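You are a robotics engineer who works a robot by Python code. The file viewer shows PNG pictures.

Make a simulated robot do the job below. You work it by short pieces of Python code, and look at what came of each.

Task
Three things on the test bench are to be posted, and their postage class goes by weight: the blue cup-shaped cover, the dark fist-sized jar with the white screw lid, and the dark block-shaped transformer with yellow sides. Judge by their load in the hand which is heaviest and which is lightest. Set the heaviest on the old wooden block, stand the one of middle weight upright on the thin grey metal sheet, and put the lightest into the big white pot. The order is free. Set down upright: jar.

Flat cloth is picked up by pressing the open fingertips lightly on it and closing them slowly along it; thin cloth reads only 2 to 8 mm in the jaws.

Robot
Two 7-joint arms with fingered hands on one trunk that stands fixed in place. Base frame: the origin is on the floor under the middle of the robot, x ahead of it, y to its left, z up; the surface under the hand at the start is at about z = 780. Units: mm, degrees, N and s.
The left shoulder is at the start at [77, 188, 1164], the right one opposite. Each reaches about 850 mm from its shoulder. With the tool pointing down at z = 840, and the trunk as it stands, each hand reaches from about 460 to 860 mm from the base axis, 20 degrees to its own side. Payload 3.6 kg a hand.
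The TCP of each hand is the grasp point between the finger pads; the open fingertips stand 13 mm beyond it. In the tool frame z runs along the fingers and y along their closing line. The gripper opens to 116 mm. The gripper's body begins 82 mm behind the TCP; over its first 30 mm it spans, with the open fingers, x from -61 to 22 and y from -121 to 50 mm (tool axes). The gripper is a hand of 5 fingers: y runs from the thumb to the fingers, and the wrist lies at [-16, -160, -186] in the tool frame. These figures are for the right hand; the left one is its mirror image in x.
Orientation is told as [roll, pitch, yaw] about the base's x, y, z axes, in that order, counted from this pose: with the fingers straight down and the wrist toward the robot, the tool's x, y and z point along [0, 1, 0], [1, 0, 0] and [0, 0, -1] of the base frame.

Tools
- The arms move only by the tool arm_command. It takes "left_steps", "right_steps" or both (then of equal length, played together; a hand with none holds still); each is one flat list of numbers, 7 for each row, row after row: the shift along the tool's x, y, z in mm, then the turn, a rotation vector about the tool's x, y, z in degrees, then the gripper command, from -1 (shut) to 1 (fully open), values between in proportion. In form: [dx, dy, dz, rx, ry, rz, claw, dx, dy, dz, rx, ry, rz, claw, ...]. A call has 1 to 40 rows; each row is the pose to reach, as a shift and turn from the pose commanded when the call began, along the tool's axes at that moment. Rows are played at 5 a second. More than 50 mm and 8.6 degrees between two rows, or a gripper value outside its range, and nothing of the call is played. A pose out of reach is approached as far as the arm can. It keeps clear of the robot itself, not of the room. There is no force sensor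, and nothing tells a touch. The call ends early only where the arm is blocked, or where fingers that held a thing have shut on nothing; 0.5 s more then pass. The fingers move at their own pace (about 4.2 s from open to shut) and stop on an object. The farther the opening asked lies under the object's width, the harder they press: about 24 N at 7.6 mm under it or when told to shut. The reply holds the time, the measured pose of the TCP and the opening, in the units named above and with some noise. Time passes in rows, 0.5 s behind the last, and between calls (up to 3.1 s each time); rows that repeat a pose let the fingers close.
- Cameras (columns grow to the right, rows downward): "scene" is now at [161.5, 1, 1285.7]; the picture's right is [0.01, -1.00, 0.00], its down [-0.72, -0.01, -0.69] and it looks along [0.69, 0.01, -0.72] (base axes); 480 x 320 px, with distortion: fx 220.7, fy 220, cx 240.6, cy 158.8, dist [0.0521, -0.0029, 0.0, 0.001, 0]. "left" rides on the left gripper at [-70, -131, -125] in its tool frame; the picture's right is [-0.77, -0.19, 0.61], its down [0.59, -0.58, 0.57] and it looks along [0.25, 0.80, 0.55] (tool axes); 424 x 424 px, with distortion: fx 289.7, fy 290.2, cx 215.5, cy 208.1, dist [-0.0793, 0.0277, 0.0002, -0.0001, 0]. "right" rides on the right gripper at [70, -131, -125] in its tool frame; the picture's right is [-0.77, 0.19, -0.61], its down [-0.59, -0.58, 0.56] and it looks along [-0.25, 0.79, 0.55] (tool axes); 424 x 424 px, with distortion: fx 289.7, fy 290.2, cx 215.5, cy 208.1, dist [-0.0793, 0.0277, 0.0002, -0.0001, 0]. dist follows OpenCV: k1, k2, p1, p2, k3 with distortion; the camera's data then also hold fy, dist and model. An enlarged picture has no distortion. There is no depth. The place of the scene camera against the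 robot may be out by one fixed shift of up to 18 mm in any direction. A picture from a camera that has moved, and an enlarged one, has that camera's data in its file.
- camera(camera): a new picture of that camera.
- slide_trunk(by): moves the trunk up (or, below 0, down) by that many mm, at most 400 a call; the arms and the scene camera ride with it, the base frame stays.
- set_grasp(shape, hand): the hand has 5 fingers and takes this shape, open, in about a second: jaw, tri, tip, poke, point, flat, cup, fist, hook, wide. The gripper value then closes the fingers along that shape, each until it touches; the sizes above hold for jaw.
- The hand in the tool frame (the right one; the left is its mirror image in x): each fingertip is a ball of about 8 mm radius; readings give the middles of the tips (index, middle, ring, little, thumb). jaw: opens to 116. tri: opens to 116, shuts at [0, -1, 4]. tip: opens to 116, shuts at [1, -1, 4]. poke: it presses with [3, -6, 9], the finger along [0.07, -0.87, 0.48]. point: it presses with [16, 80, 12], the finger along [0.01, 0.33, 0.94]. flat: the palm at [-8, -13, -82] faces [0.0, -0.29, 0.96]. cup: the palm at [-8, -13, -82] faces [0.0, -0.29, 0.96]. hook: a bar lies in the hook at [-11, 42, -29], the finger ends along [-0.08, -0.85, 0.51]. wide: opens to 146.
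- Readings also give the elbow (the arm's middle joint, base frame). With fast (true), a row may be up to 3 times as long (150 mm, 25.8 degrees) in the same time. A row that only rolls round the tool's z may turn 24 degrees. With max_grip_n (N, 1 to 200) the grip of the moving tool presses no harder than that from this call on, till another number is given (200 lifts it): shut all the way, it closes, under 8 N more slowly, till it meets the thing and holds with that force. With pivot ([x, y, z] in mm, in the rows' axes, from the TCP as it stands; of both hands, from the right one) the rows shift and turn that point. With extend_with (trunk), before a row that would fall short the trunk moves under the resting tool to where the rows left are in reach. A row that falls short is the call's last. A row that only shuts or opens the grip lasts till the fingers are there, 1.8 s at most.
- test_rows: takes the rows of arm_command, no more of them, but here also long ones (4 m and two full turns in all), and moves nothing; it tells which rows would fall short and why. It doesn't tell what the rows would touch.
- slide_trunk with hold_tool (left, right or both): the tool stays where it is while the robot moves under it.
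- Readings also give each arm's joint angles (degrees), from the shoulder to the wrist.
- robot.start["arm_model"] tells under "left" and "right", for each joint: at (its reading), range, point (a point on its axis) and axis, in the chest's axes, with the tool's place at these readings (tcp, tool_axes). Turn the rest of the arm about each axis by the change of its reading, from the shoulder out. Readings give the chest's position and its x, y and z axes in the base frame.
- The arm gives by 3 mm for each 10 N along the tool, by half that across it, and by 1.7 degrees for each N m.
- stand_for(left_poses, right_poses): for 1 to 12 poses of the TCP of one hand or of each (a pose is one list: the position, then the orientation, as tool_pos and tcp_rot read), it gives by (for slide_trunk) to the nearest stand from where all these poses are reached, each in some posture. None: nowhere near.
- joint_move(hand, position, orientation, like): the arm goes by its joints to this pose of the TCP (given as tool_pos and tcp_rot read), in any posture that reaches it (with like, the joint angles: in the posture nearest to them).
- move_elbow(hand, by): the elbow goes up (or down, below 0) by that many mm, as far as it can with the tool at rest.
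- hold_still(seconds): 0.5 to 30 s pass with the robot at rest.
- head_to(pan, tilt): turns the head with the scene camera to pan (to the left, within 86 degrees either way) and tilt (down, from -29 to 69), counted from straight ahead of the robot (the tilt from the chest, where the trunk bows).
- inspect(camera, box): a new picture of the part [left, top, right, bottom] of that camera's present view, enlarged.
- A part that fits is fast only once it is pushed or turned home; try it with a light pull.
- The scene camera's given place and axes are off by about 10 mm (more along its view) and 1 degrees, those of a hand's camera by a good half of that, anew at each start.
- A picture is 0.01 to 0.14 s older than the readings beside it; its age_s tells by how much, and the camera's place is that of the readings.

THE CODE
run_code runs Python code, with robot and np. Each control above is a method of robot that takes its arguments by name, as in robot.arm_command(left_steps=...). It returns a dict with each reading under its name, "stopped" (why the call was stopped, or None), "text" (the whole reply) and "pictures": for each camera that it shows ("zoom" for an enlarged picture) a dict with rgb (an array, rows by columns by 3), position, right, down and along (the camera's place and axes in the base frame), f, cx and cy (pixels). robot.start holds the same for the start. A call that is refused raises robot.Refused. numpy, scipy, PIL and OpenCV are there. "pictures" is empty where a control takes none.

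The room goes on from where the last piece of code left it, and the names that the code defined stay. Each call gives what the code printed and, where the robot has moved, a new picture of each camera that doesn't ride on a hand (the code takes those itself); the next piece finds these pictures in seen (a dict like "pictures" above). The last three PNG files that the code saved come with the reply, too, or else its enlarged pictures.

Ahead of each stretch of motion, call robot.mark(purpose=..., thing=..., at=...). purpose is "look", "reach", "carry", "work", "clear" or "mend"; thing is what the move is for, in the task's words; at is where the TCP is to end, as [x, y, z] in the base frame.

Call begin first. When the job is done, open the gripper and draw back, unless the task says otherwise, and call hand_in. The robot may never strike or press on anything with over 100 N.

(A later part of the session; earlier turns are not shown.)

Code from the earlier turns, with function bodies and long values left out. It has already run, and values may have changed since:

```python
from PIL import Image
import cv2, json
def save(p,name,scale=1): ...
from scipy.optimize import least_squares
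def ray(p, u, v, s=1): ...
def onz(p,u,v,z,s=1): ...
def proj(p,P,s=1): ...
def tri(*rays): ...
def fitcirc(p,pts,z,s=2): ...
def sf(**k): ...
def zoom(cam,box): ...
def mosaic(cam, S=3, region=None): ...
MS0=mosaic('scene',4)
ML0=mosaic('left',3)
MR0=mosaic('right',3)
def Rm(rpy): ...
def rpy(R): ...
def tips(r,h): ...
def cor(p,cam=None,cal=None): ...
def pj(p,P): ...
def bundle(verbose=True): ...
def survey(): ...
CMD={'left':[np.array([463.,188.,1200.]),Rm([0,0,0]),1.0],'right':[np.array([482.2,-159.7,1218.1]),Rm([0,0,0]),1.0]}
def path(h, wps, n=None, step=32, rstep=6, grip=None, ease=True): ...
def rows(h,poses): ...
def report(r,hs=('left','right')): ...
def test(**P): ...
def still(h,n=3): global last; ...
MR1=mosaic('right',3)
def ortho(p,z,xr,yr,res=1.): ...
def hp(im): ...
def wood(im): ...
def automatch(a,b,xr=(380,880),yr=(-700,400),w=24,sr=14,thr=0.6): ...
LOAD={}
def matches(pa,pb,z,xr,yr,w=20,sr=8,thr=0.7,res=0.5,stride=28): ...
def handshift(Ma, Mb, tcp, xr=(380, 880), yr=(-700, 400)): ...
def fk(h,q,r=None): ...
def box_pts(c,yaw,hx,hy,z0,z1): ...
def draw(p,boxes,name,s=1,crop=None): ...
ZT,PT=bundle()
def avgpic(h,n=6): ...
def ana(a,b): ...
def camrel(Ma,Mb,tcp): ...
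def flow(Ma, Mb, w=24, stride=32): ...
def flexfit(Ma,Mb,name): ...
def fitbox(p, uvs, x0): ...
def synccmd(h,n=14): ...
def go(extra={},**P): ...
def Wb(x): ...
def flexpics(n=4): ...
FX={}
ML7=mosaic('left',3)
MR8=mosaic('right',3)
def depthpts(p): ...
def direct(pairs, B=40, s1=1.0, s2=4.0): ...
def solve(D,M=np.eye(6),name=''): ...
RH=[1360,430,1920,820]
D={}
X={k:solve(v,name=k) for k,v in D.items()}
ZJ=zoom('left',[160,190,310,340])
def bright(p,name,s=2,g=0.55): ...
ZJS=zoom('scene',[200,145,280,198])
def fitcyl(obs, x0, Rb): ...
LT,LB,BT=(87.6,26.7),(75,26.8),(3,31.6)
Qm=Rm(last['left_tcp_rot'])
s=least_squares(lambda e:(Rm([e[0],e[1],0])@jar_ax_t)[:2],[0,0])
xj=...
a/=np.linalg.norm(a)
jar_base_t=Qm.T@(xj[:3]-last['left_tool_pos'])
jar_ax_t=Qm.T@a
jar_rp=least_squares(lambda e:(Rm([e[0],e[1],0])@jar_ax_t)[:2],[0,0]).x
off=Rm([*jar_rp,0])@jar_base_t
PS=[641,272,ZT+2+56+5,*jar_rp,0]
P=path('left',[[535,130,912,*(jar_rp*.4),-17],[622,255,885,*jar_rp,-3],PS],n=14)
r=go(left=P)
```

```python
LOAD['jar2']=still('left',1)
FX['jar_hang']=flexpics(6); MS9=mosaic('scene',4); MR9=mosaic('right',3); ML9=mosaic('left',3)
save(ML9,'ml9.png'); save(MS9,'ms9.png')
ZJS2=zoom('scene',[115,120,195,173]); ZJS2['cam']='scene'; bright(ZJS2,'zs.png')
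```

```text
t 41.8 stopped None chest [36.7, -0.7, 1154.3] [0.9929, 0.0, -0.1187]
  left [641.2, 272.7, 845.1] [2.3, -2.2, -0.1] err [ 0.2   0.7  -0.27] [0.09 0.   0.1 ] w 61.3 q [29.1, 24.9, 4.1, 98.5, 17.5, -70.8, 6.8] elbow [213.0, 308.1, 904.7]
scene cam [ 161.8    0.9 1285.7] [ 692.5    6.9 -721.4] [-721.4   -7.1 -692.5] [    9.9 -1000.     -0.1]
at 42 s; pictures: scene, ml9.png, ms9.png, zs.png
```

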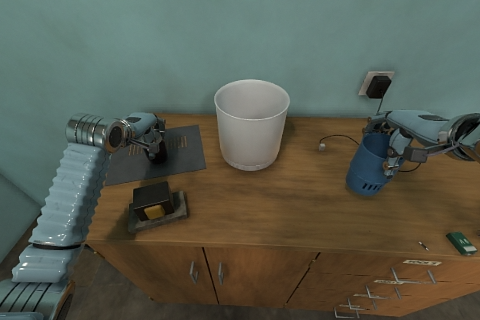

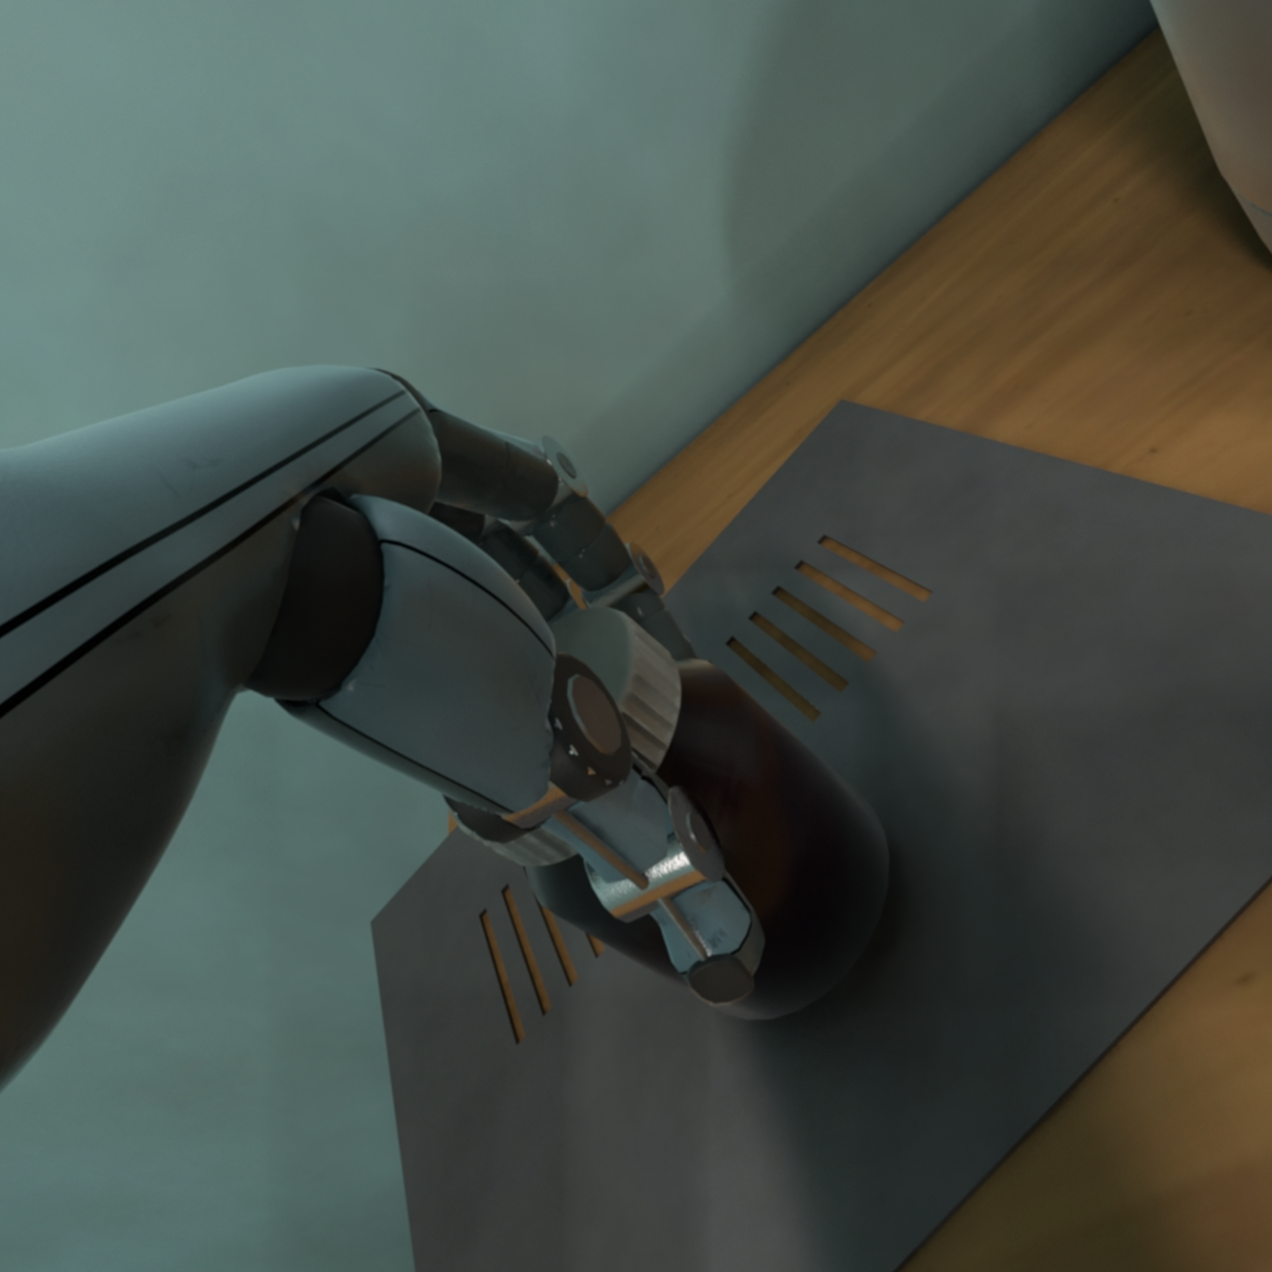

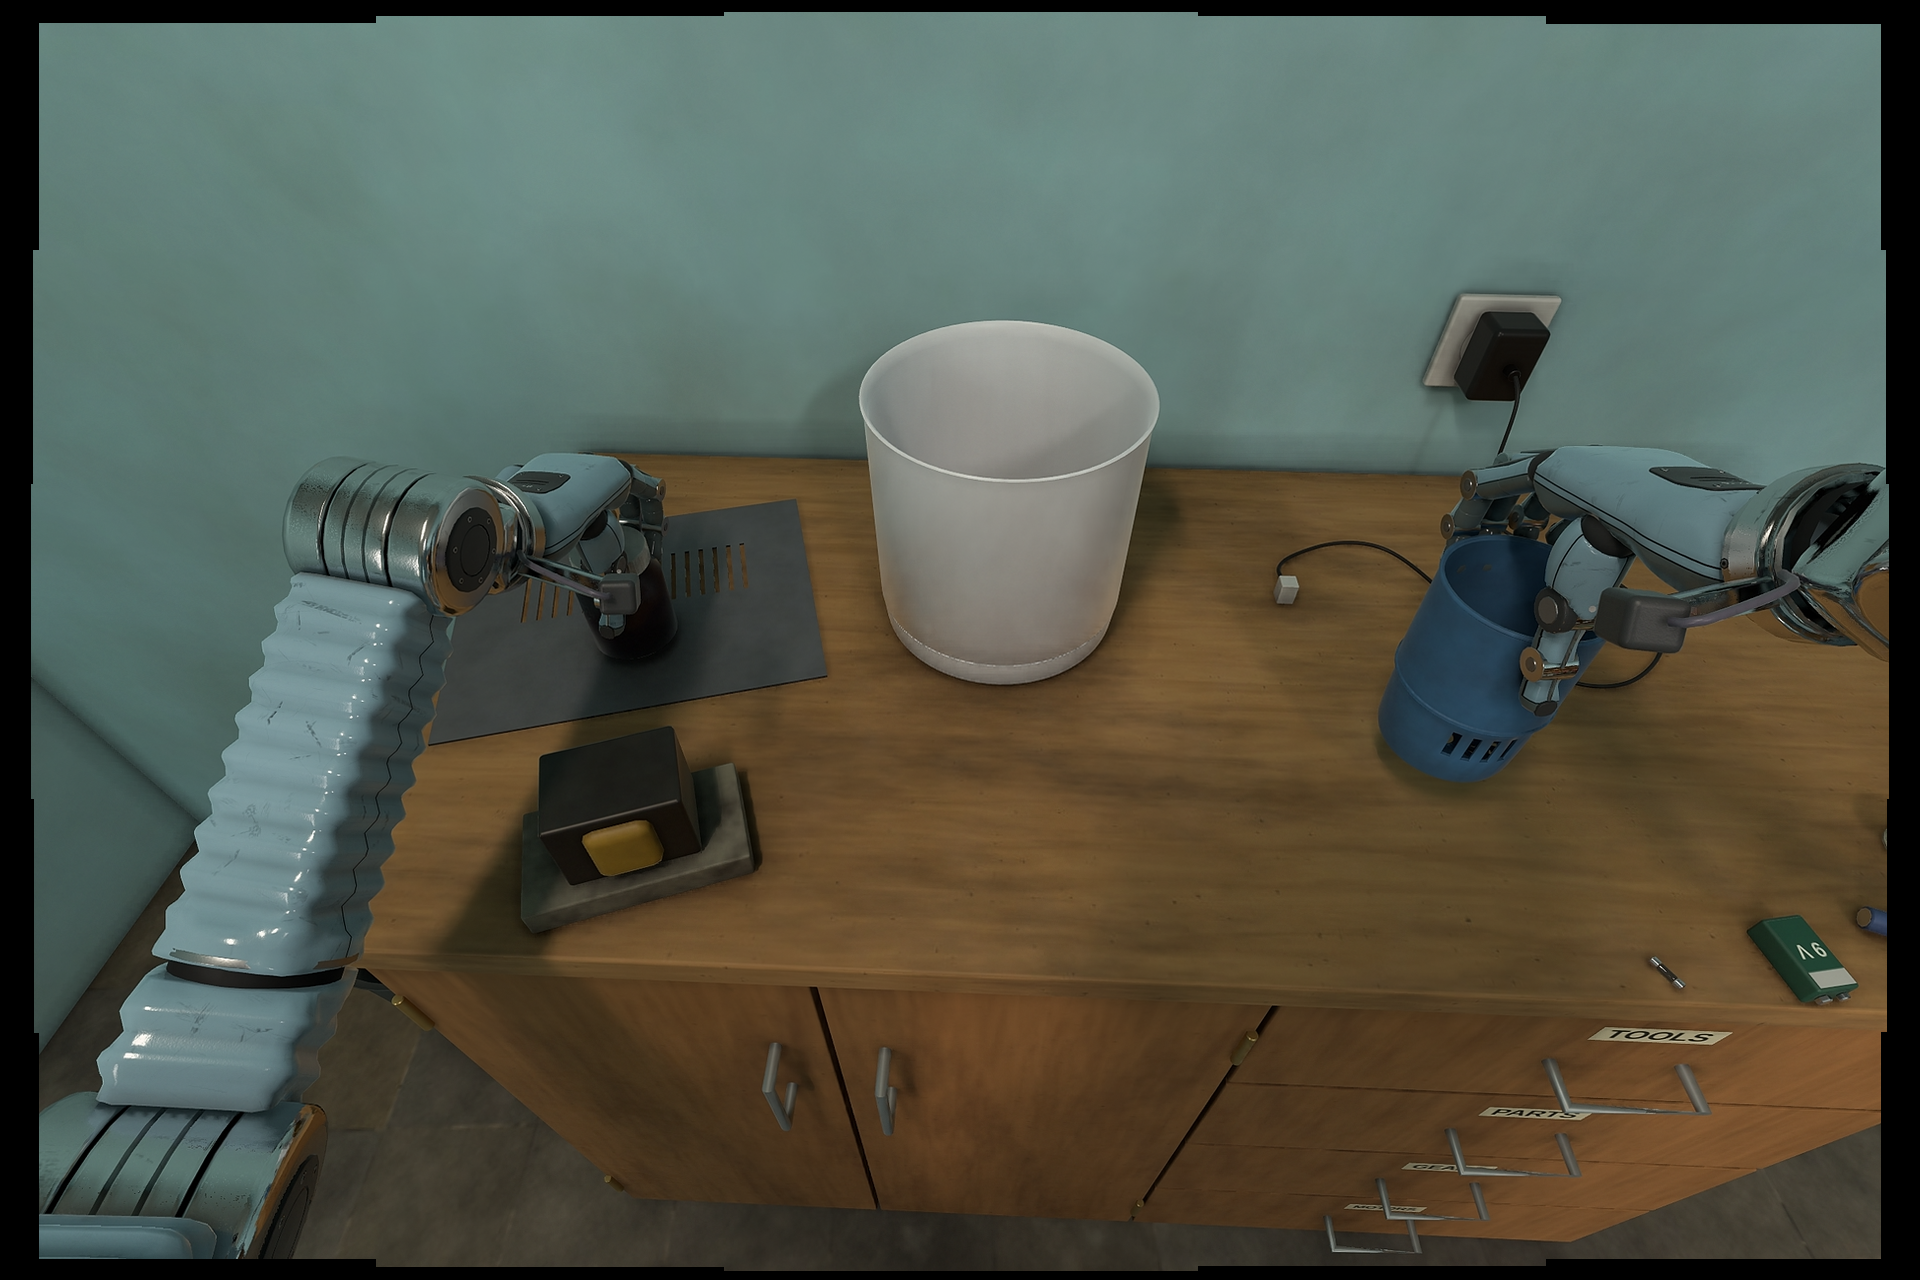

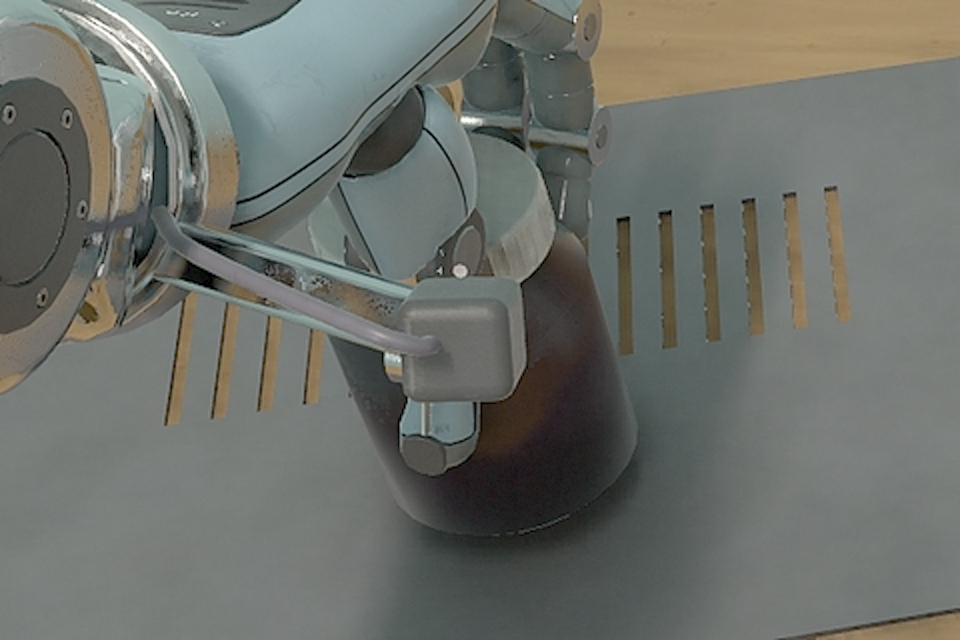

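```python
PS2=list(PS); PS2[2]-=5
robot.mark(purpose='carry',thing='dark jar with the white screw lid',at=[float(v) for v in PS2[:3]])
r=go(left=path('left',[PS2],n=3))
robot.mark(purpose='clear',thing='dark jar with the white screw lid',at=[float(v) for v in PS2[:3]])
r=go(left=[(CMD['left'][0],CMD['left'][1],0.65)])
```

```text
t 42.7 stopped None chest [36.5, -0.7, 1154.3] [0.993, 0.0, -0.1185]
  left [641.0, 273.0, 839.3] [2.5, -2.4, -0.1] err [ 0.    1.   -1.07] [-0.11  0.2   0.1 ] w 61.3 q [28.9, 24.7, 4.0, 97.9, 17.3, -69.9, 6.7] elbow [212.5, 308.6, 902.3]
t 43.8 stopped None chest [36.6, -0.8, 1154.3] [0.993, 0.0, -0.1185]
  left [641.4, 272.7, 838.9] [2.5, -2.3, 0.0] err [ 0.4   0.7  -1.47] [-0.01  0.21 -0.  ] w 96.0 q [28.9, 24.7, 3.9, 97.8, 17.3, -69.8, 6.7] elbow [211.7, 310.0, 901.9]
at 44 s; pictures: scene
```

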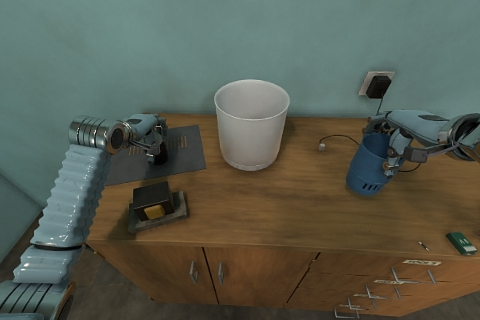

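```python
FX['jar_off']=flexpics(6); MS10=mosaic('scene',4); MR10=mosaic('right',3); ML10=mosaic('left',3)
D['jar_off']=direct([(MS9,MS10,[RH,[260,430,720,700],[0,560,480,1280]])])
D['jar_offR']=direct([(MR9,MR10,[])])
D['jar_offFX']=direct([(FX['jar_hang'][k],FX['jar_off'][k],{'plug':[[300,0,480,320]]}.get(k,[])) for k in ('battery','socket','drawers','plug')])
for k in ('jar_off','jar_offFX','jar_offR'): X[k]=solve(D[k],name=k)
save(ML10,'ml10.png',0.7); bright(zoom('scene',[115,120,195,173]),'zs.png')
```

```text
scene cam [ 161.6    0.8 1285.7] [ 692.6    6.9 -721.3] [-721.3   -7.  -692.6] [    9.9 -1000.     -0.1]
jar_off                663 [-102.17  -59.79   74.63    3.18   -8.08   -2.  ] +- [1.71 1.34 1.95 0.32 0.28 0.3 ]
jar_offFX              326 [-93.56 -57.35  84.     3.99  -6.8   -3.21] +- [3.16 2.82 4.57 0.75 0.29 0.46]
jar_offR               305 [-122.96 -111.95   25.74    2.24   -5.46   -7.13] +- [5.67 3.23 7.72 0.85 1.06 0.88]
at 44 s; pictures: ml10.png, zs.png
```

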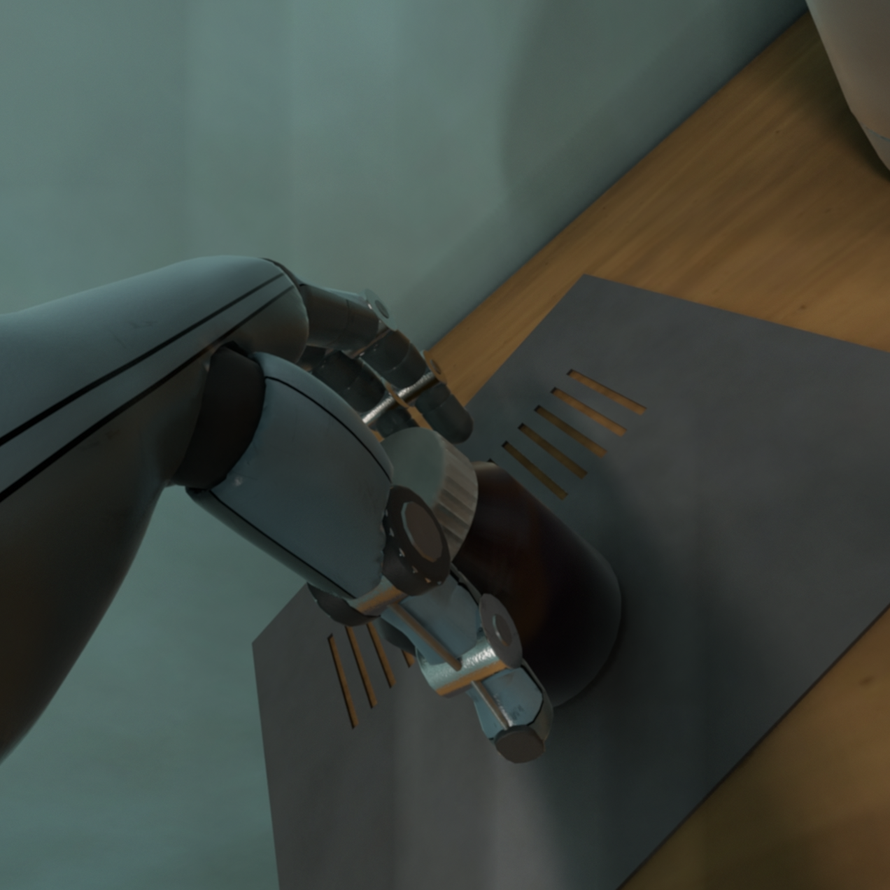

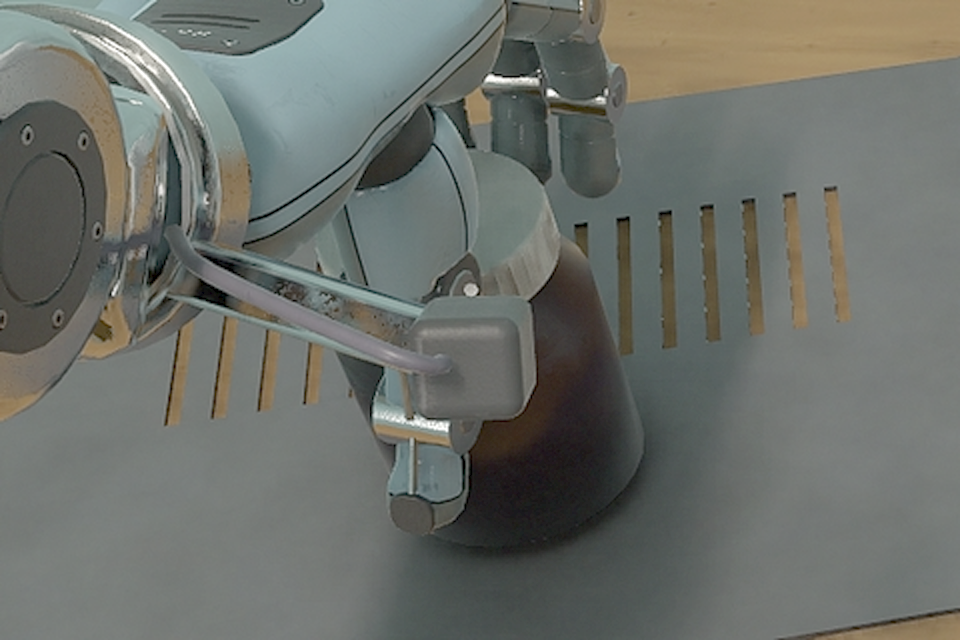

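```python
def fitring(obs,x0,fix=None):
    RY=[ray(cor(p),u,v,s) for p,s,pts in obs for u,v in pts]; th=np.linspace(0,2*np.pi,1500)
    def res(x):
        if fix is not None: x=np.r_[fix,x]
        C=np.stack([x[0]+x[3]*np.cos(th),x[1]+x[3]*np.sin(th),x[2]+0*th],1)
        return [np.linalg.norm(np.cross(C-o,d),axis=1).min() for o,d in RY]
    s=least_squares(res,x0,diff_step=1e-3); print(s.x,'max',np.abs(s.fun).max()); return s.x
rimx=fitring([(MS0,1,[(860,399),(885,352),(945,326),(1003,320),(1080,331),(1135,361),(1159,405),(1130,449),(1075,474),(1010,482),(940,471),(885,442)]),
 (MR0,1,[(135,393),(50,408),(5,440),(250,416),(340,476),(401,590),(380,657),(320,694),(250,701),(150,681),(60,633),(10,580)]),
 (ML0,1,[(932,500),(960,428),(1040,357),(1140,306),(1240,291),(960,567),(1050,597),(1150,585),(1240,550)]),
 (ML7,1,[(507,162),(470,177),(400,232),(320,308),(275,357),(514,190),(478,255),(430,316),(392,362)])],[698,-10,978,102])
print('seam'); fitring([(MR0,1,[(100,586),(150,592),(200,609),(240,638),(272,688)]),(ML0,1,[(1100,555),(1150,524),(1220,508)])],[805,95],rimx[:2])
print('floor edge'); fitring([(MR0,1,[(70,612),(110,611),(160,620),(210,645),(245,680)]),(ML0,1,[(1115,572),(1160,545),(1220,531)])],[790,90],rimx[:2])
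print('outer seam'); fitring([(MS0,1,[(900,625),(945,655),(1000,665),(1060,657),(1100,632)]),(MR1,1,[(20,406),(100,406),(170,385)])],[805,95],rimx[:2])
im=MR0['rgb'][540:720,0:320]; Image.fromarray(cv2.resize(np.clip((im.astype(float)-40)*2,0,255).astype('uint8'),None,fx=3,fy=3,interpolation=cv2.INTER_CUBIC)).save('o1.png')
save(MR10,'mr10.png'); print(last['right_fingertips'])
ZC=zoom('scene',[335,110,455,200]); ZC['cam']='scene'; bright(ZC,'zs.png',2,0.7)
```

```text
[691.09 -10.   982.68 100.67] max 2.340974290386206
seam
[818.91  88.72] max 1.2120136474934626
floor edge
[798.57  84.48] max 1.023925336060958
outer seam
[812.11  95.78] max 0.6424533783278771
[[9.0, 50.3, 4.4], [-10.4, 52.8, 4.8], [-28.4, 51.2, -0.3], [-43.6, 50.1, -15.7], [-0.9, -53.9, 7.0]]
at 44 s; pictures: o1.png, mr10.png, zs.png
```

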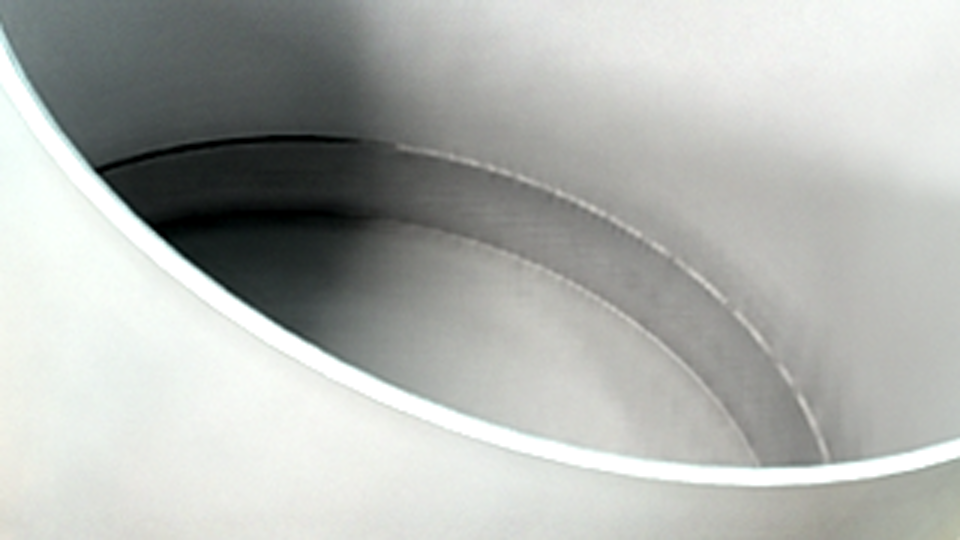

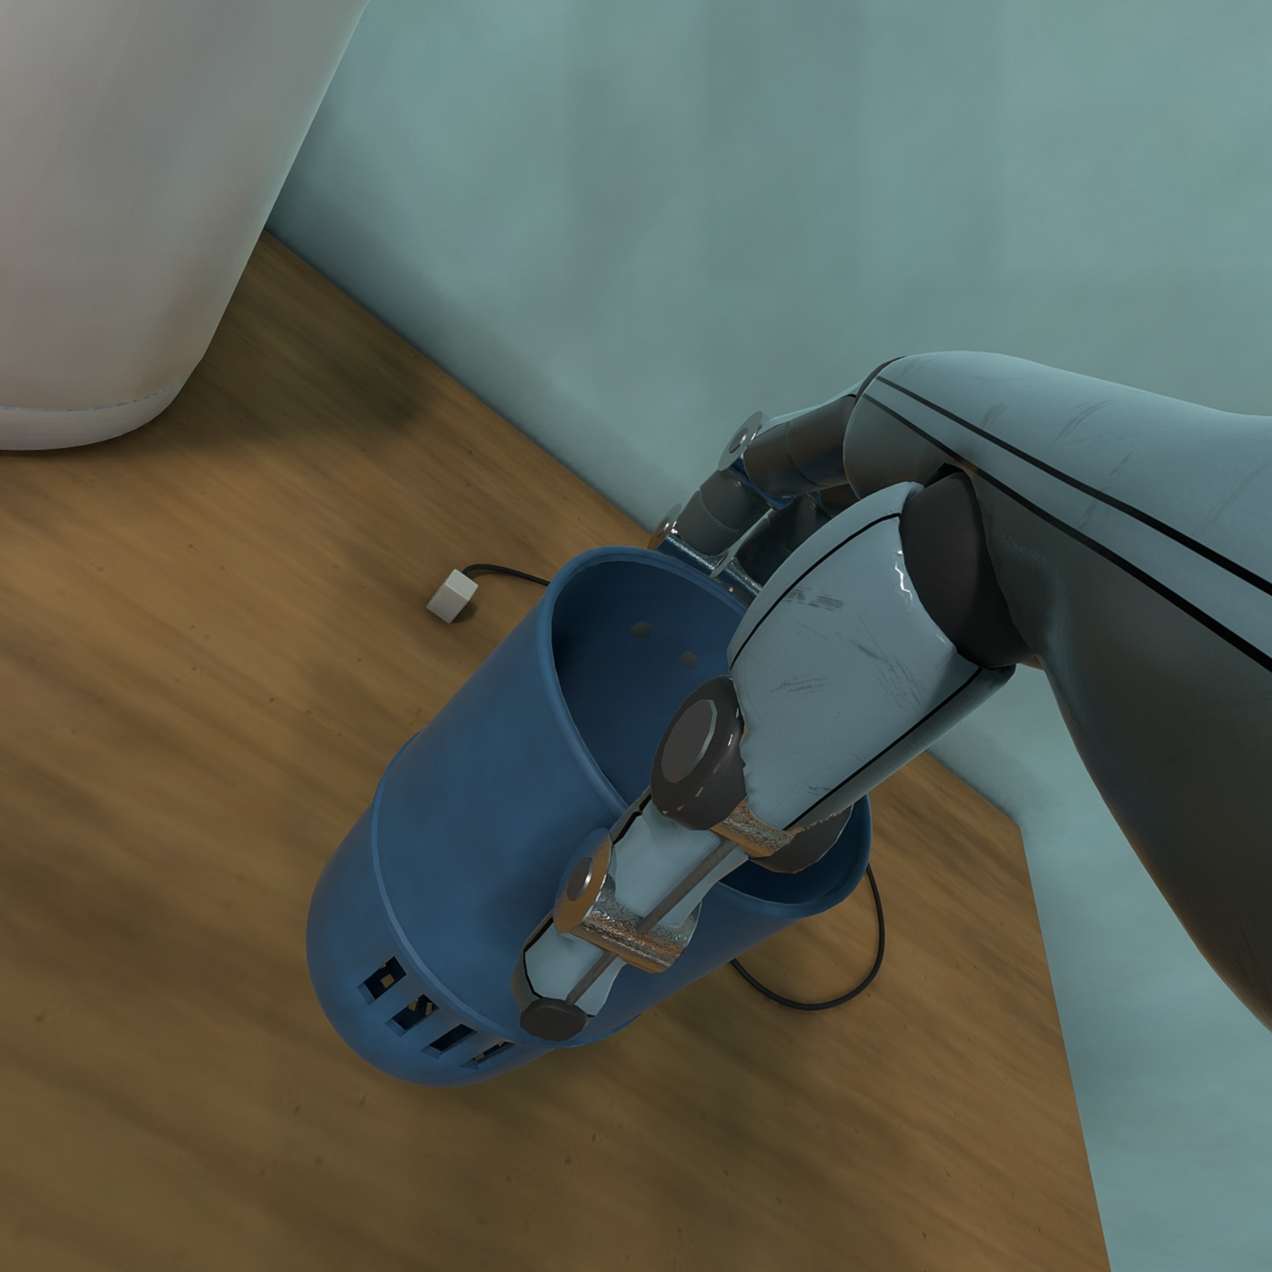

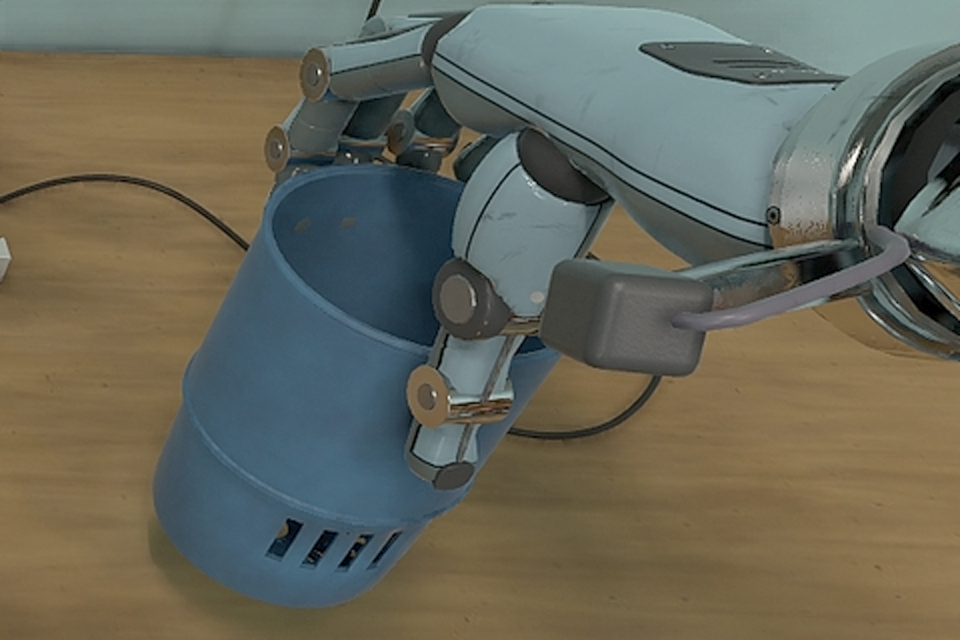

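```python
Pr=np.array(last['right_tool_pos']); Qr=Rm(last['right_tcp_rot'])
def trays(p,pts,s): 
    return [(Qr.T@(o-Pr),Qr.T@d) for o,d in (ray(cor(p),u,v,s) for u,v in pts)]
ax=np.array([0,0.743,0.669]); w0=np.array([-16,-160,-186.]); dn=np.array([0,-0.669,0.743]); th=np.linspace(0,2*np.pi,1500)
for pts in ([(845,85),(810,115),(780,165),(768,215),(772,245)],[(955,48),(895,70),(848,140),(830,220),(850,305),(890,345),(950,360)]):
    RY=trays(ZC,pts,2)
    def res(x):
        C=w0+x[0]*ax+x[1]*(np.cos(th)[:,None]*dn+np.sin(th)[:,None]*[1,0,0]); return [np.linalg.norm(np.cross(C-o,d),axis=1).min() for o,d in RY]
    s=least_squares(res,[100,33],diff_step=1e-3); print(s.x,np.max(s.fun),'lowest',w0+s.x[0]*ax+s.x[1]*dn)
for o,d in trays(MR10,[(1045,675),(1100,800),(1150,895),(1200,960),(1270,1030)],1): print('heel outline at x=-10',o+d*(-10-o[0])/d[0])
for n,a,b in (('index PIP',(314,73),(742,438)),('index DIP',(275,150),(662,530)),('thumb MCP',(455,298),(687,742)),('thumb IP',(426,396),(578,878))):
    print(n,tri(*trays(ZC,[a],2),*trays(MR10,[b],1)))
for yaw in (0,15,25):
    test(right=path('right',[[560,-250,1060,0,2,yaw*.3],[620,-140,1118,0,4,yaw*.7],[695,-5,1112,0,5,yaw],[695,-5,900,0,5,yaw]]))
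```

```text
[83. 28.] 0.4360609023127971 lowest [ -16.   -117.07 -109.67]
[63.79 32.66] 1.494238829273527 lowest [ -16.   -134.45 -119.06]
heel outline at x=-10 [-10.   -42.61 -89.59]
heel outline at x=-10 [-10.   -66.22 -91.59]
heel outline at x=-10 [-10.   -79.69 -93.45]
heel outline at x=-10 [-10.   -87.65 -95.75]
heel outline at x=-10 [-10.   -95.11 -98.93]
index PIP (array([ 20.31,  54.91, -49.66]), [0.1, 0.1])
index DIP (array([ 17.54,  59.23, -14.68]), [0.6, 0.6])
thumb MCP (array([ 14.68, -42.61, -45.32]), [0.6, 0.6])
thumb IP (array([ 12.77, -52.48, -16.48]), [0.4, 0.4])
{'right': 21} every row is in reach
right fingertips at the last pose, as now bent (base frame): [[744.0, 4.0, 890.0], [747.0, -15.0, 890.0], [746.0, -33.0, 895.0], [746.0, -49.0, 911.0], [641.0, -5.0, 898.0]]
{'right': 21} every row is in reach
right fingertips at the last pose, as now bent (base frame): [[740.0, 17.0, 890.0], [748.0, -1.0, 890.0], [751.0, -19.0, 895.0], [756.0, -34.0, 911.0], [642.0, -19.0, 898.0]]
{'right': 21} every row is in reach
right fingertips at the last pose, as now bent (base frame): [[736.0, 24.0, 890.0], [747.0, 8.0, 890.0], [753.0, -9.0, 895.0], [760.0, -23.0, 911.0], [646.0, -28.0, 898.0]]
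at 44 s; pictures: scene
```

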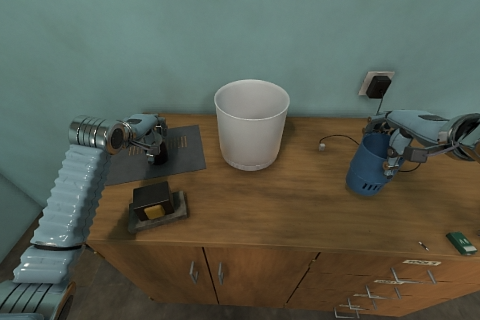

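```python
LH=[585,315,975,0,0,0]
robot.mark(purpose='clear',thing='dark jar with the white screw lid',at=LH[:3])
r=go(left=path('left',[[638,274,905,1,-1,0],LH],n=7,grip=1.0))
HP=[693,-2,1020,0,3,15]
P=path('right',[[568,-228,1075,0,1,4],[625,-135,1120,0,2,9],[682,-22,1112,0,3,14],HP],n=18)
for p,Q,g in P: print(p.round(0),'d',np.linalg.norm(p[:2]-[692,-10]).round(0),'bottom',(p[2]-113).round(0))
assert all(p[2]-113>992 or not(42<np.linalg.norm(p[:2]-[692,-10])<170) for p,Q,g in P)
robot.mark(purpose='carry',thing='blue cup-shaped cover',at=[693,-2,902])
r=go(right=P)
MR11=mosaic('right',3); save(MR11,'mr11.png')
ZP=zoom('scene',[195,45,345,145]); ZP['cam']='scene'; bright(ZP,'zs.png',2,0.8)
```

```text
t 45.7 stopped None chest [36.5, -0.7, 1154.6] [0.993, 0.0002, -0.1183]
  left [584.8, 314.9, 975.2] [-0.1, -0.2, -0.1] err [-0.2 -0.1  0.2] [-0.2 -0.1  0.1] w 114.0 q [34.2, 34.1, 16.2, 112.3, 31.1, -95.4, 7.3] elbow [229.8, 350.5, 942.1]
[ 526. -287.  966.] d 323.0 bottom 853.0
[ 530. -281.  985.] d 316.0 bottom 872.0
[ 536. -274. 1005.] d 306.0 bottom 892.0
[ 543. -264. 1027.] d 294.0 bottom 914.0
[ 552. -251. 1048.] d 278.0 bottom 935.0
[ 563. -235. 1068.] d 259.0 bottom 955.0
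[ 577. -214. 1087.] d 234.0 bottom 974.0
[ 595. -187. 1105.] d 202.0 bottom 992.0
[ 614. -154. 1117.] d 164.0 bottom 1004.0
[ 632. -122. 1120.] d 127.0 bottom 1007.0
[ 651.  -84. 1119.] d 84.0 bottom 1006.0
[ 668.  -50. 1116.] d 46.0 bottom 1003.0
[ 679.  -27. 1113.] d 21.0 bottom 1000.0
[ 685.  -17. 1107.] d 10.0 bottom 994.0
[ 689.  -10. 1089.] d 3.0 bottom 976.0
[ 691.   -5. 1066.] d 5.0 bottom 953.0
[ 693.   -3. 1043.] d 7.0 bottom 930.0
[ 693.   -2. 1020.] d 8.0 bottom 907.0
t 49.9 stopped None chest [36.8, -0.4, 1153.8] [0.9929, -0.0001, -0.1191]
  right [692.5, -0.8, 1018.1] [-0.2, 2.9, 15.1] err [-0.5  1.2 -1.9] [-0.1  -0.21 -0.1 ] w 93.8 q [79.5, 33.8, -44.1, 80.7, 45.5, -76.2, 38.8] elbow [376.9, -261.6, 1115.7]
at 50 s; pictures: scene, mr11.png, zs.png
```

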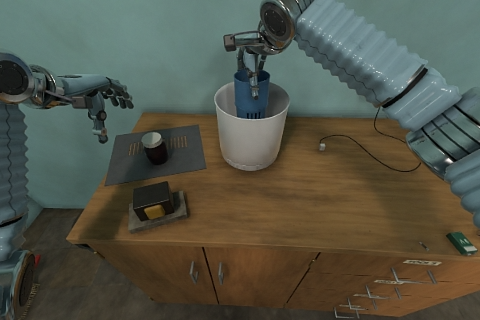

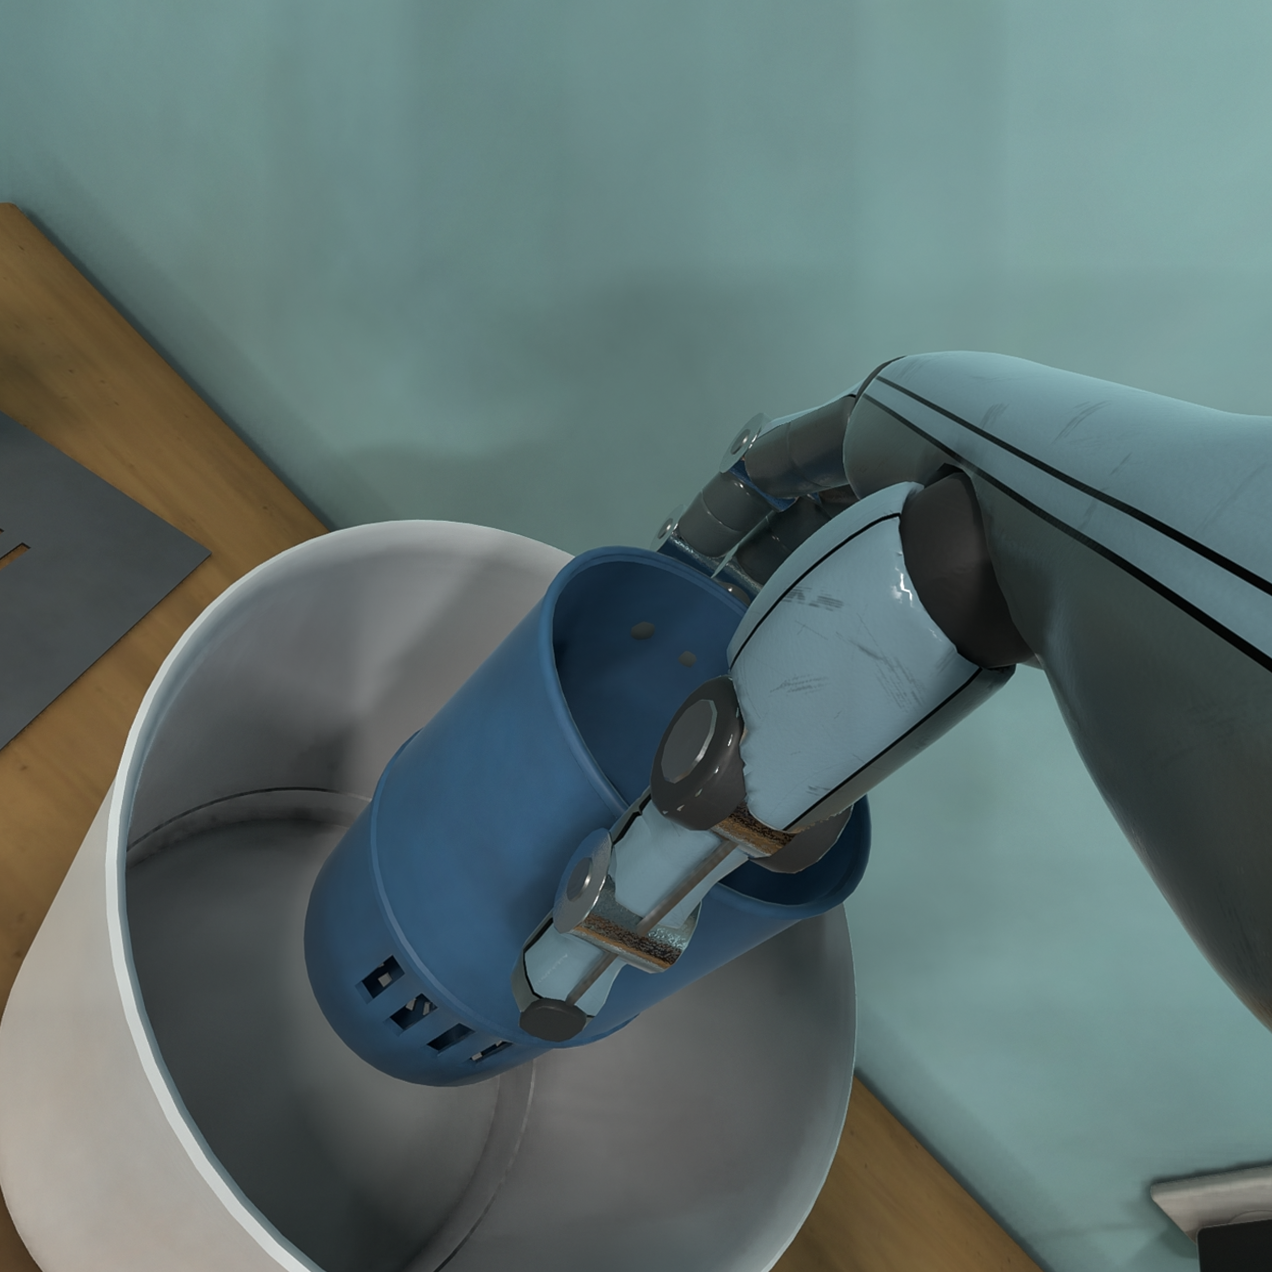

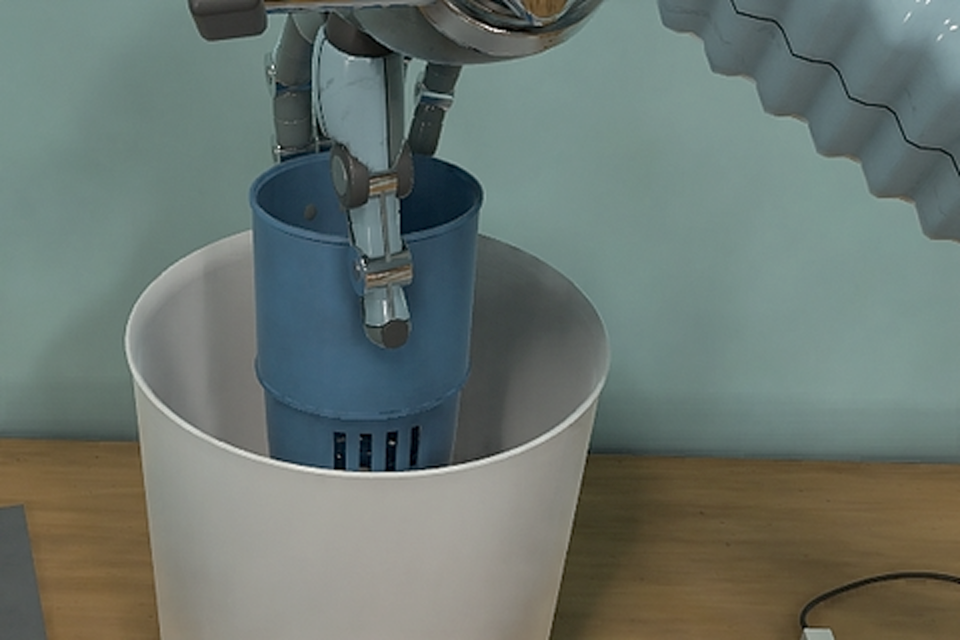

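```python
rim11=[(570,553),(490,528),(410,519),(320,536),(230,587),(160,670),(118,770),(105,880),(118,1000),(165,1120),(240,1230),(845,910),(858,1020),(835,1160),(785,1258)]
rimx=fitring([(MS0,1,[(860,399),(885,352),(945,326),(1003,320),(1080,331),(1135,361),(1159,405),(1130,449),(1075,474),(1010,482),(940,471),(885,442)]),(MR11,1,rim11),
 (ML7,1,[(507,162),(470,177),(400,232),(320,308),(275,357),(514,190),(478,255),(430,316),(392,362)])],[698,-10,978,102])
print('seam'); fitring([(MR0,1,[(100,586),(150,592),(200,609),(240,638),(272,688)]),(ML0,1,[(1100,555),(1150,524),(1220,508)]),(MR11,1,[(135,843),(200,806),(280,789),(360,796),(534,1080),(520,1150),(480,1222),(445,1263)])],[692,-10,812,92])
fl=[(140,872),(200,836),(280,819),(345,826),(498,1090),(482,1160),(450,1218),(412,1262)]
print('floor edge'); fitring([(MR0,1,[(70,612),(110,611),(160,620),(210,645),(245,680)]),(ML0,1,[(1115,572),(1160,545),(1220,531)]),(MR11,1,fl)],[692,-10,790,88])
for z in (785,790,795,800): print(z,fitcirc(cor(MR11),fl,z,1))
CT,CM=(131.5,45.3),None
xc=fitcyl([(MR11,1,CT,[(620,545),(575,558),(545,598),(540,670),(570,755),(610,815),(740,906),(795,918),(850,897),(871,840)]),
 (ZP,2,CT,[(250,197),(275,165),(320,153),(450,163),(484,195),(455,228),(290,234),(340,244)]),
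 (MR11,1,(5,37.7),[(304,940),(320,1005),(370,1062),(440,1086),(490,1080)])],[692,-8,908,0,0],44)
```

```text
[690.77 -10.09 982.79 100.25] max 1.21727393025803
seam
[690.76  -9.54 815.59  91.8 ] max 0.9867985974036163
floor edge
[691.14 -10.56 795.38  86.93] max 1.2872900804208194
785 (array([695.12, -11.47,  89.52]), np.float64(1.3657432831004002))
790 (array([693.13, -10.98,  88.3 ]), np.float64(1.3470913998320952))
795 (array([691.13, -10.48,  87.08]), np.float64(1.3284394808073046))
800 (array([689.13,  -9.98,  85.85]), np.float64(1.3097876151984877))
base [686.91 -10.47 909.1 ] lean x,y [3.48 1.71] max 1.3253758133826834 rms 0.606741536170672
at 50 s; pictures: none, as the robot has not moved
```

```python
PP=[692,-3,906,0.7,0,15]
P=path('right',[[692,-3,911,0.7,0,15]],n=7)+[(np.array(PP[:3],float),Rm(PP[3:]),-1.0)]
robot.mark(purpose='carry',thing='blue cup-shaped cover',at=PP[:3])
r=go(right=P); print(r['right_fingertips'])
MR12=mosaic('right',3); save(MR12,'mr12.png')
Image.fromarray(ana(MR11['rgb'],MR12['rgb'])[380:1120,260:920]).save('d1.png')
bright(zoom('scene',[195,45,345,145]),'zs.png',2,0.8)
```

```text
t 52.0 stopped None chest [36.2, 0.6, 1154.3] [0.993, 0.0, -0.1184]
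  right [692.6, -2.7, 905.0] [0.6, 0.3, 15.1] err [ 0.6  0.3 -1. ] [ 0.3 -0.1 -0.1] w 93.8 q [67.1, 32.4, -48.4, 82.5, 34.5, -63.7, 43.6] elbow [353.9, -276.2, 1051.5]
[[8.2, 49.9, 5.3], [-10.4, 52.8, 4.8], [-28.4, 51.2, -0.3], [-43.6, 50.1, -15.7], [-0.9, -53.9, 7.0]]
at 52 s; pictures: scene, mr12.png, d1.png, zs.png
```

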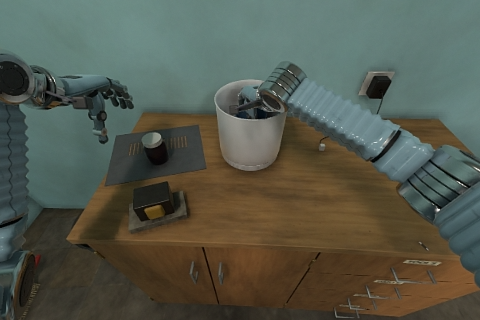

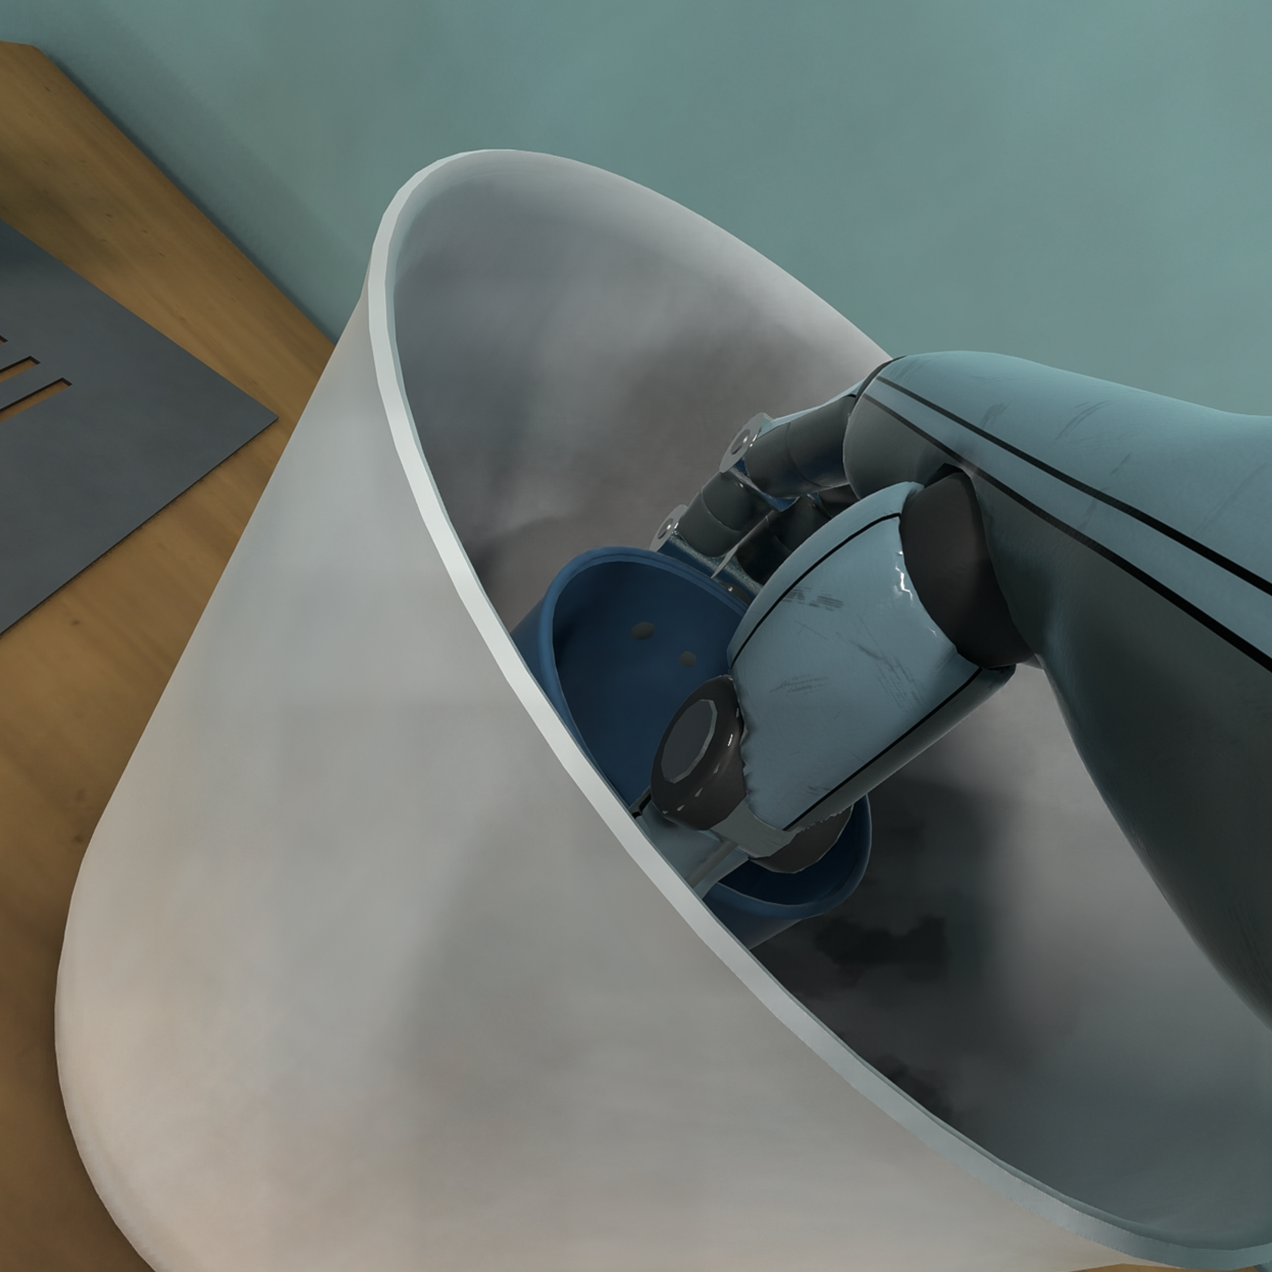

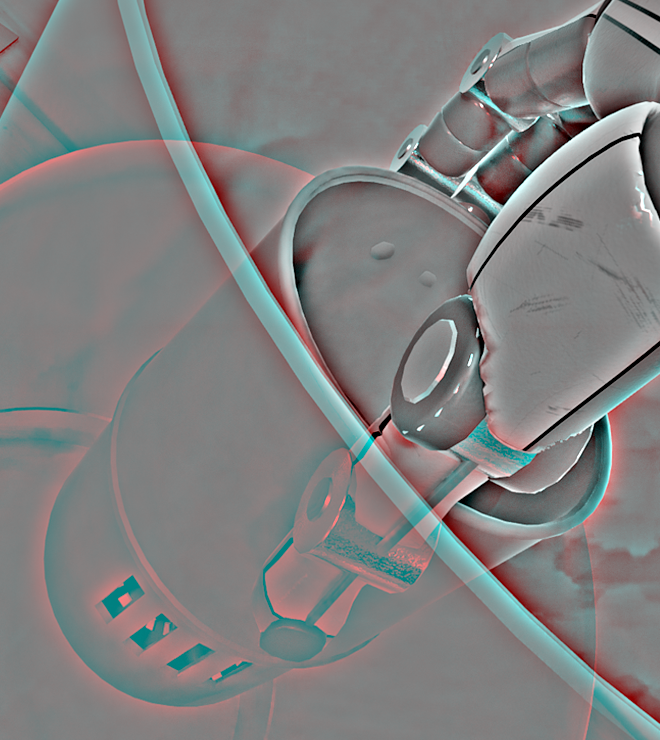

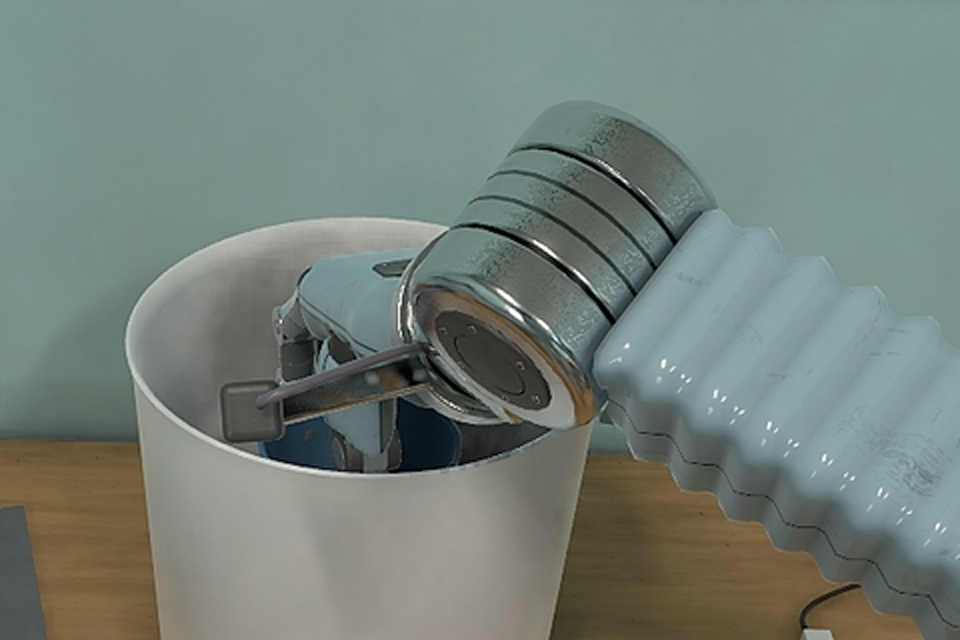

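```python
MS12=mosaic('scene',4); print(MS12['position'],MS12['along']*1000)
PP2=list(PP); PP2[2]-=3.5
robot.mark(purpose='carry',thing='blue cup-shaped cover',at=PP2[:3])
r=go(right=path('right',[PP2],n=2)); print(r['right_fingertips'])
MR13=mosaic('right',3)
Image.fromarray(ana(MR12['rgb'],MR13['rgb'])[380:960,480:920]).resize((880,1160)).save('d1.png')
p=robot.camera(camera='scene')['pictures']['scene']; print(p['position'],p['along']*1000)
save(MS12,'ms12.png',0.5)
```

```text
[ 161.6    1.3 1286. ] [ 692.6    6.7 -721.3]
t 52.6 stopped None chest [36.3, 0.5, 1154.3] [0.993, 0.0, -0.1185]
  right [692.2, -2.1, 901.0] [0.8, 0.3, 15.1] err [ 0.2  0.9 -1.5] [ 0.3  0.1 -0.1] w 94.1 q [66.8, 32.2, -48.5, 82.3, 34.1, -63.4, 43.6] elbow [353.6, -279.2, 1047.3]
[[9.0, 48.1, 5.7], [-9.6, 51.5, 5.4], [-27.9, 49.7, -0.7], [-43.6, 50.1, -15.7], [-1.4, -53.4, 7.0]]
[ 161.7    1.3 1285.9] [ 692.5    6.7 -721.4]
at 53 s; pictures: scene, d1.png, ms12.png
```

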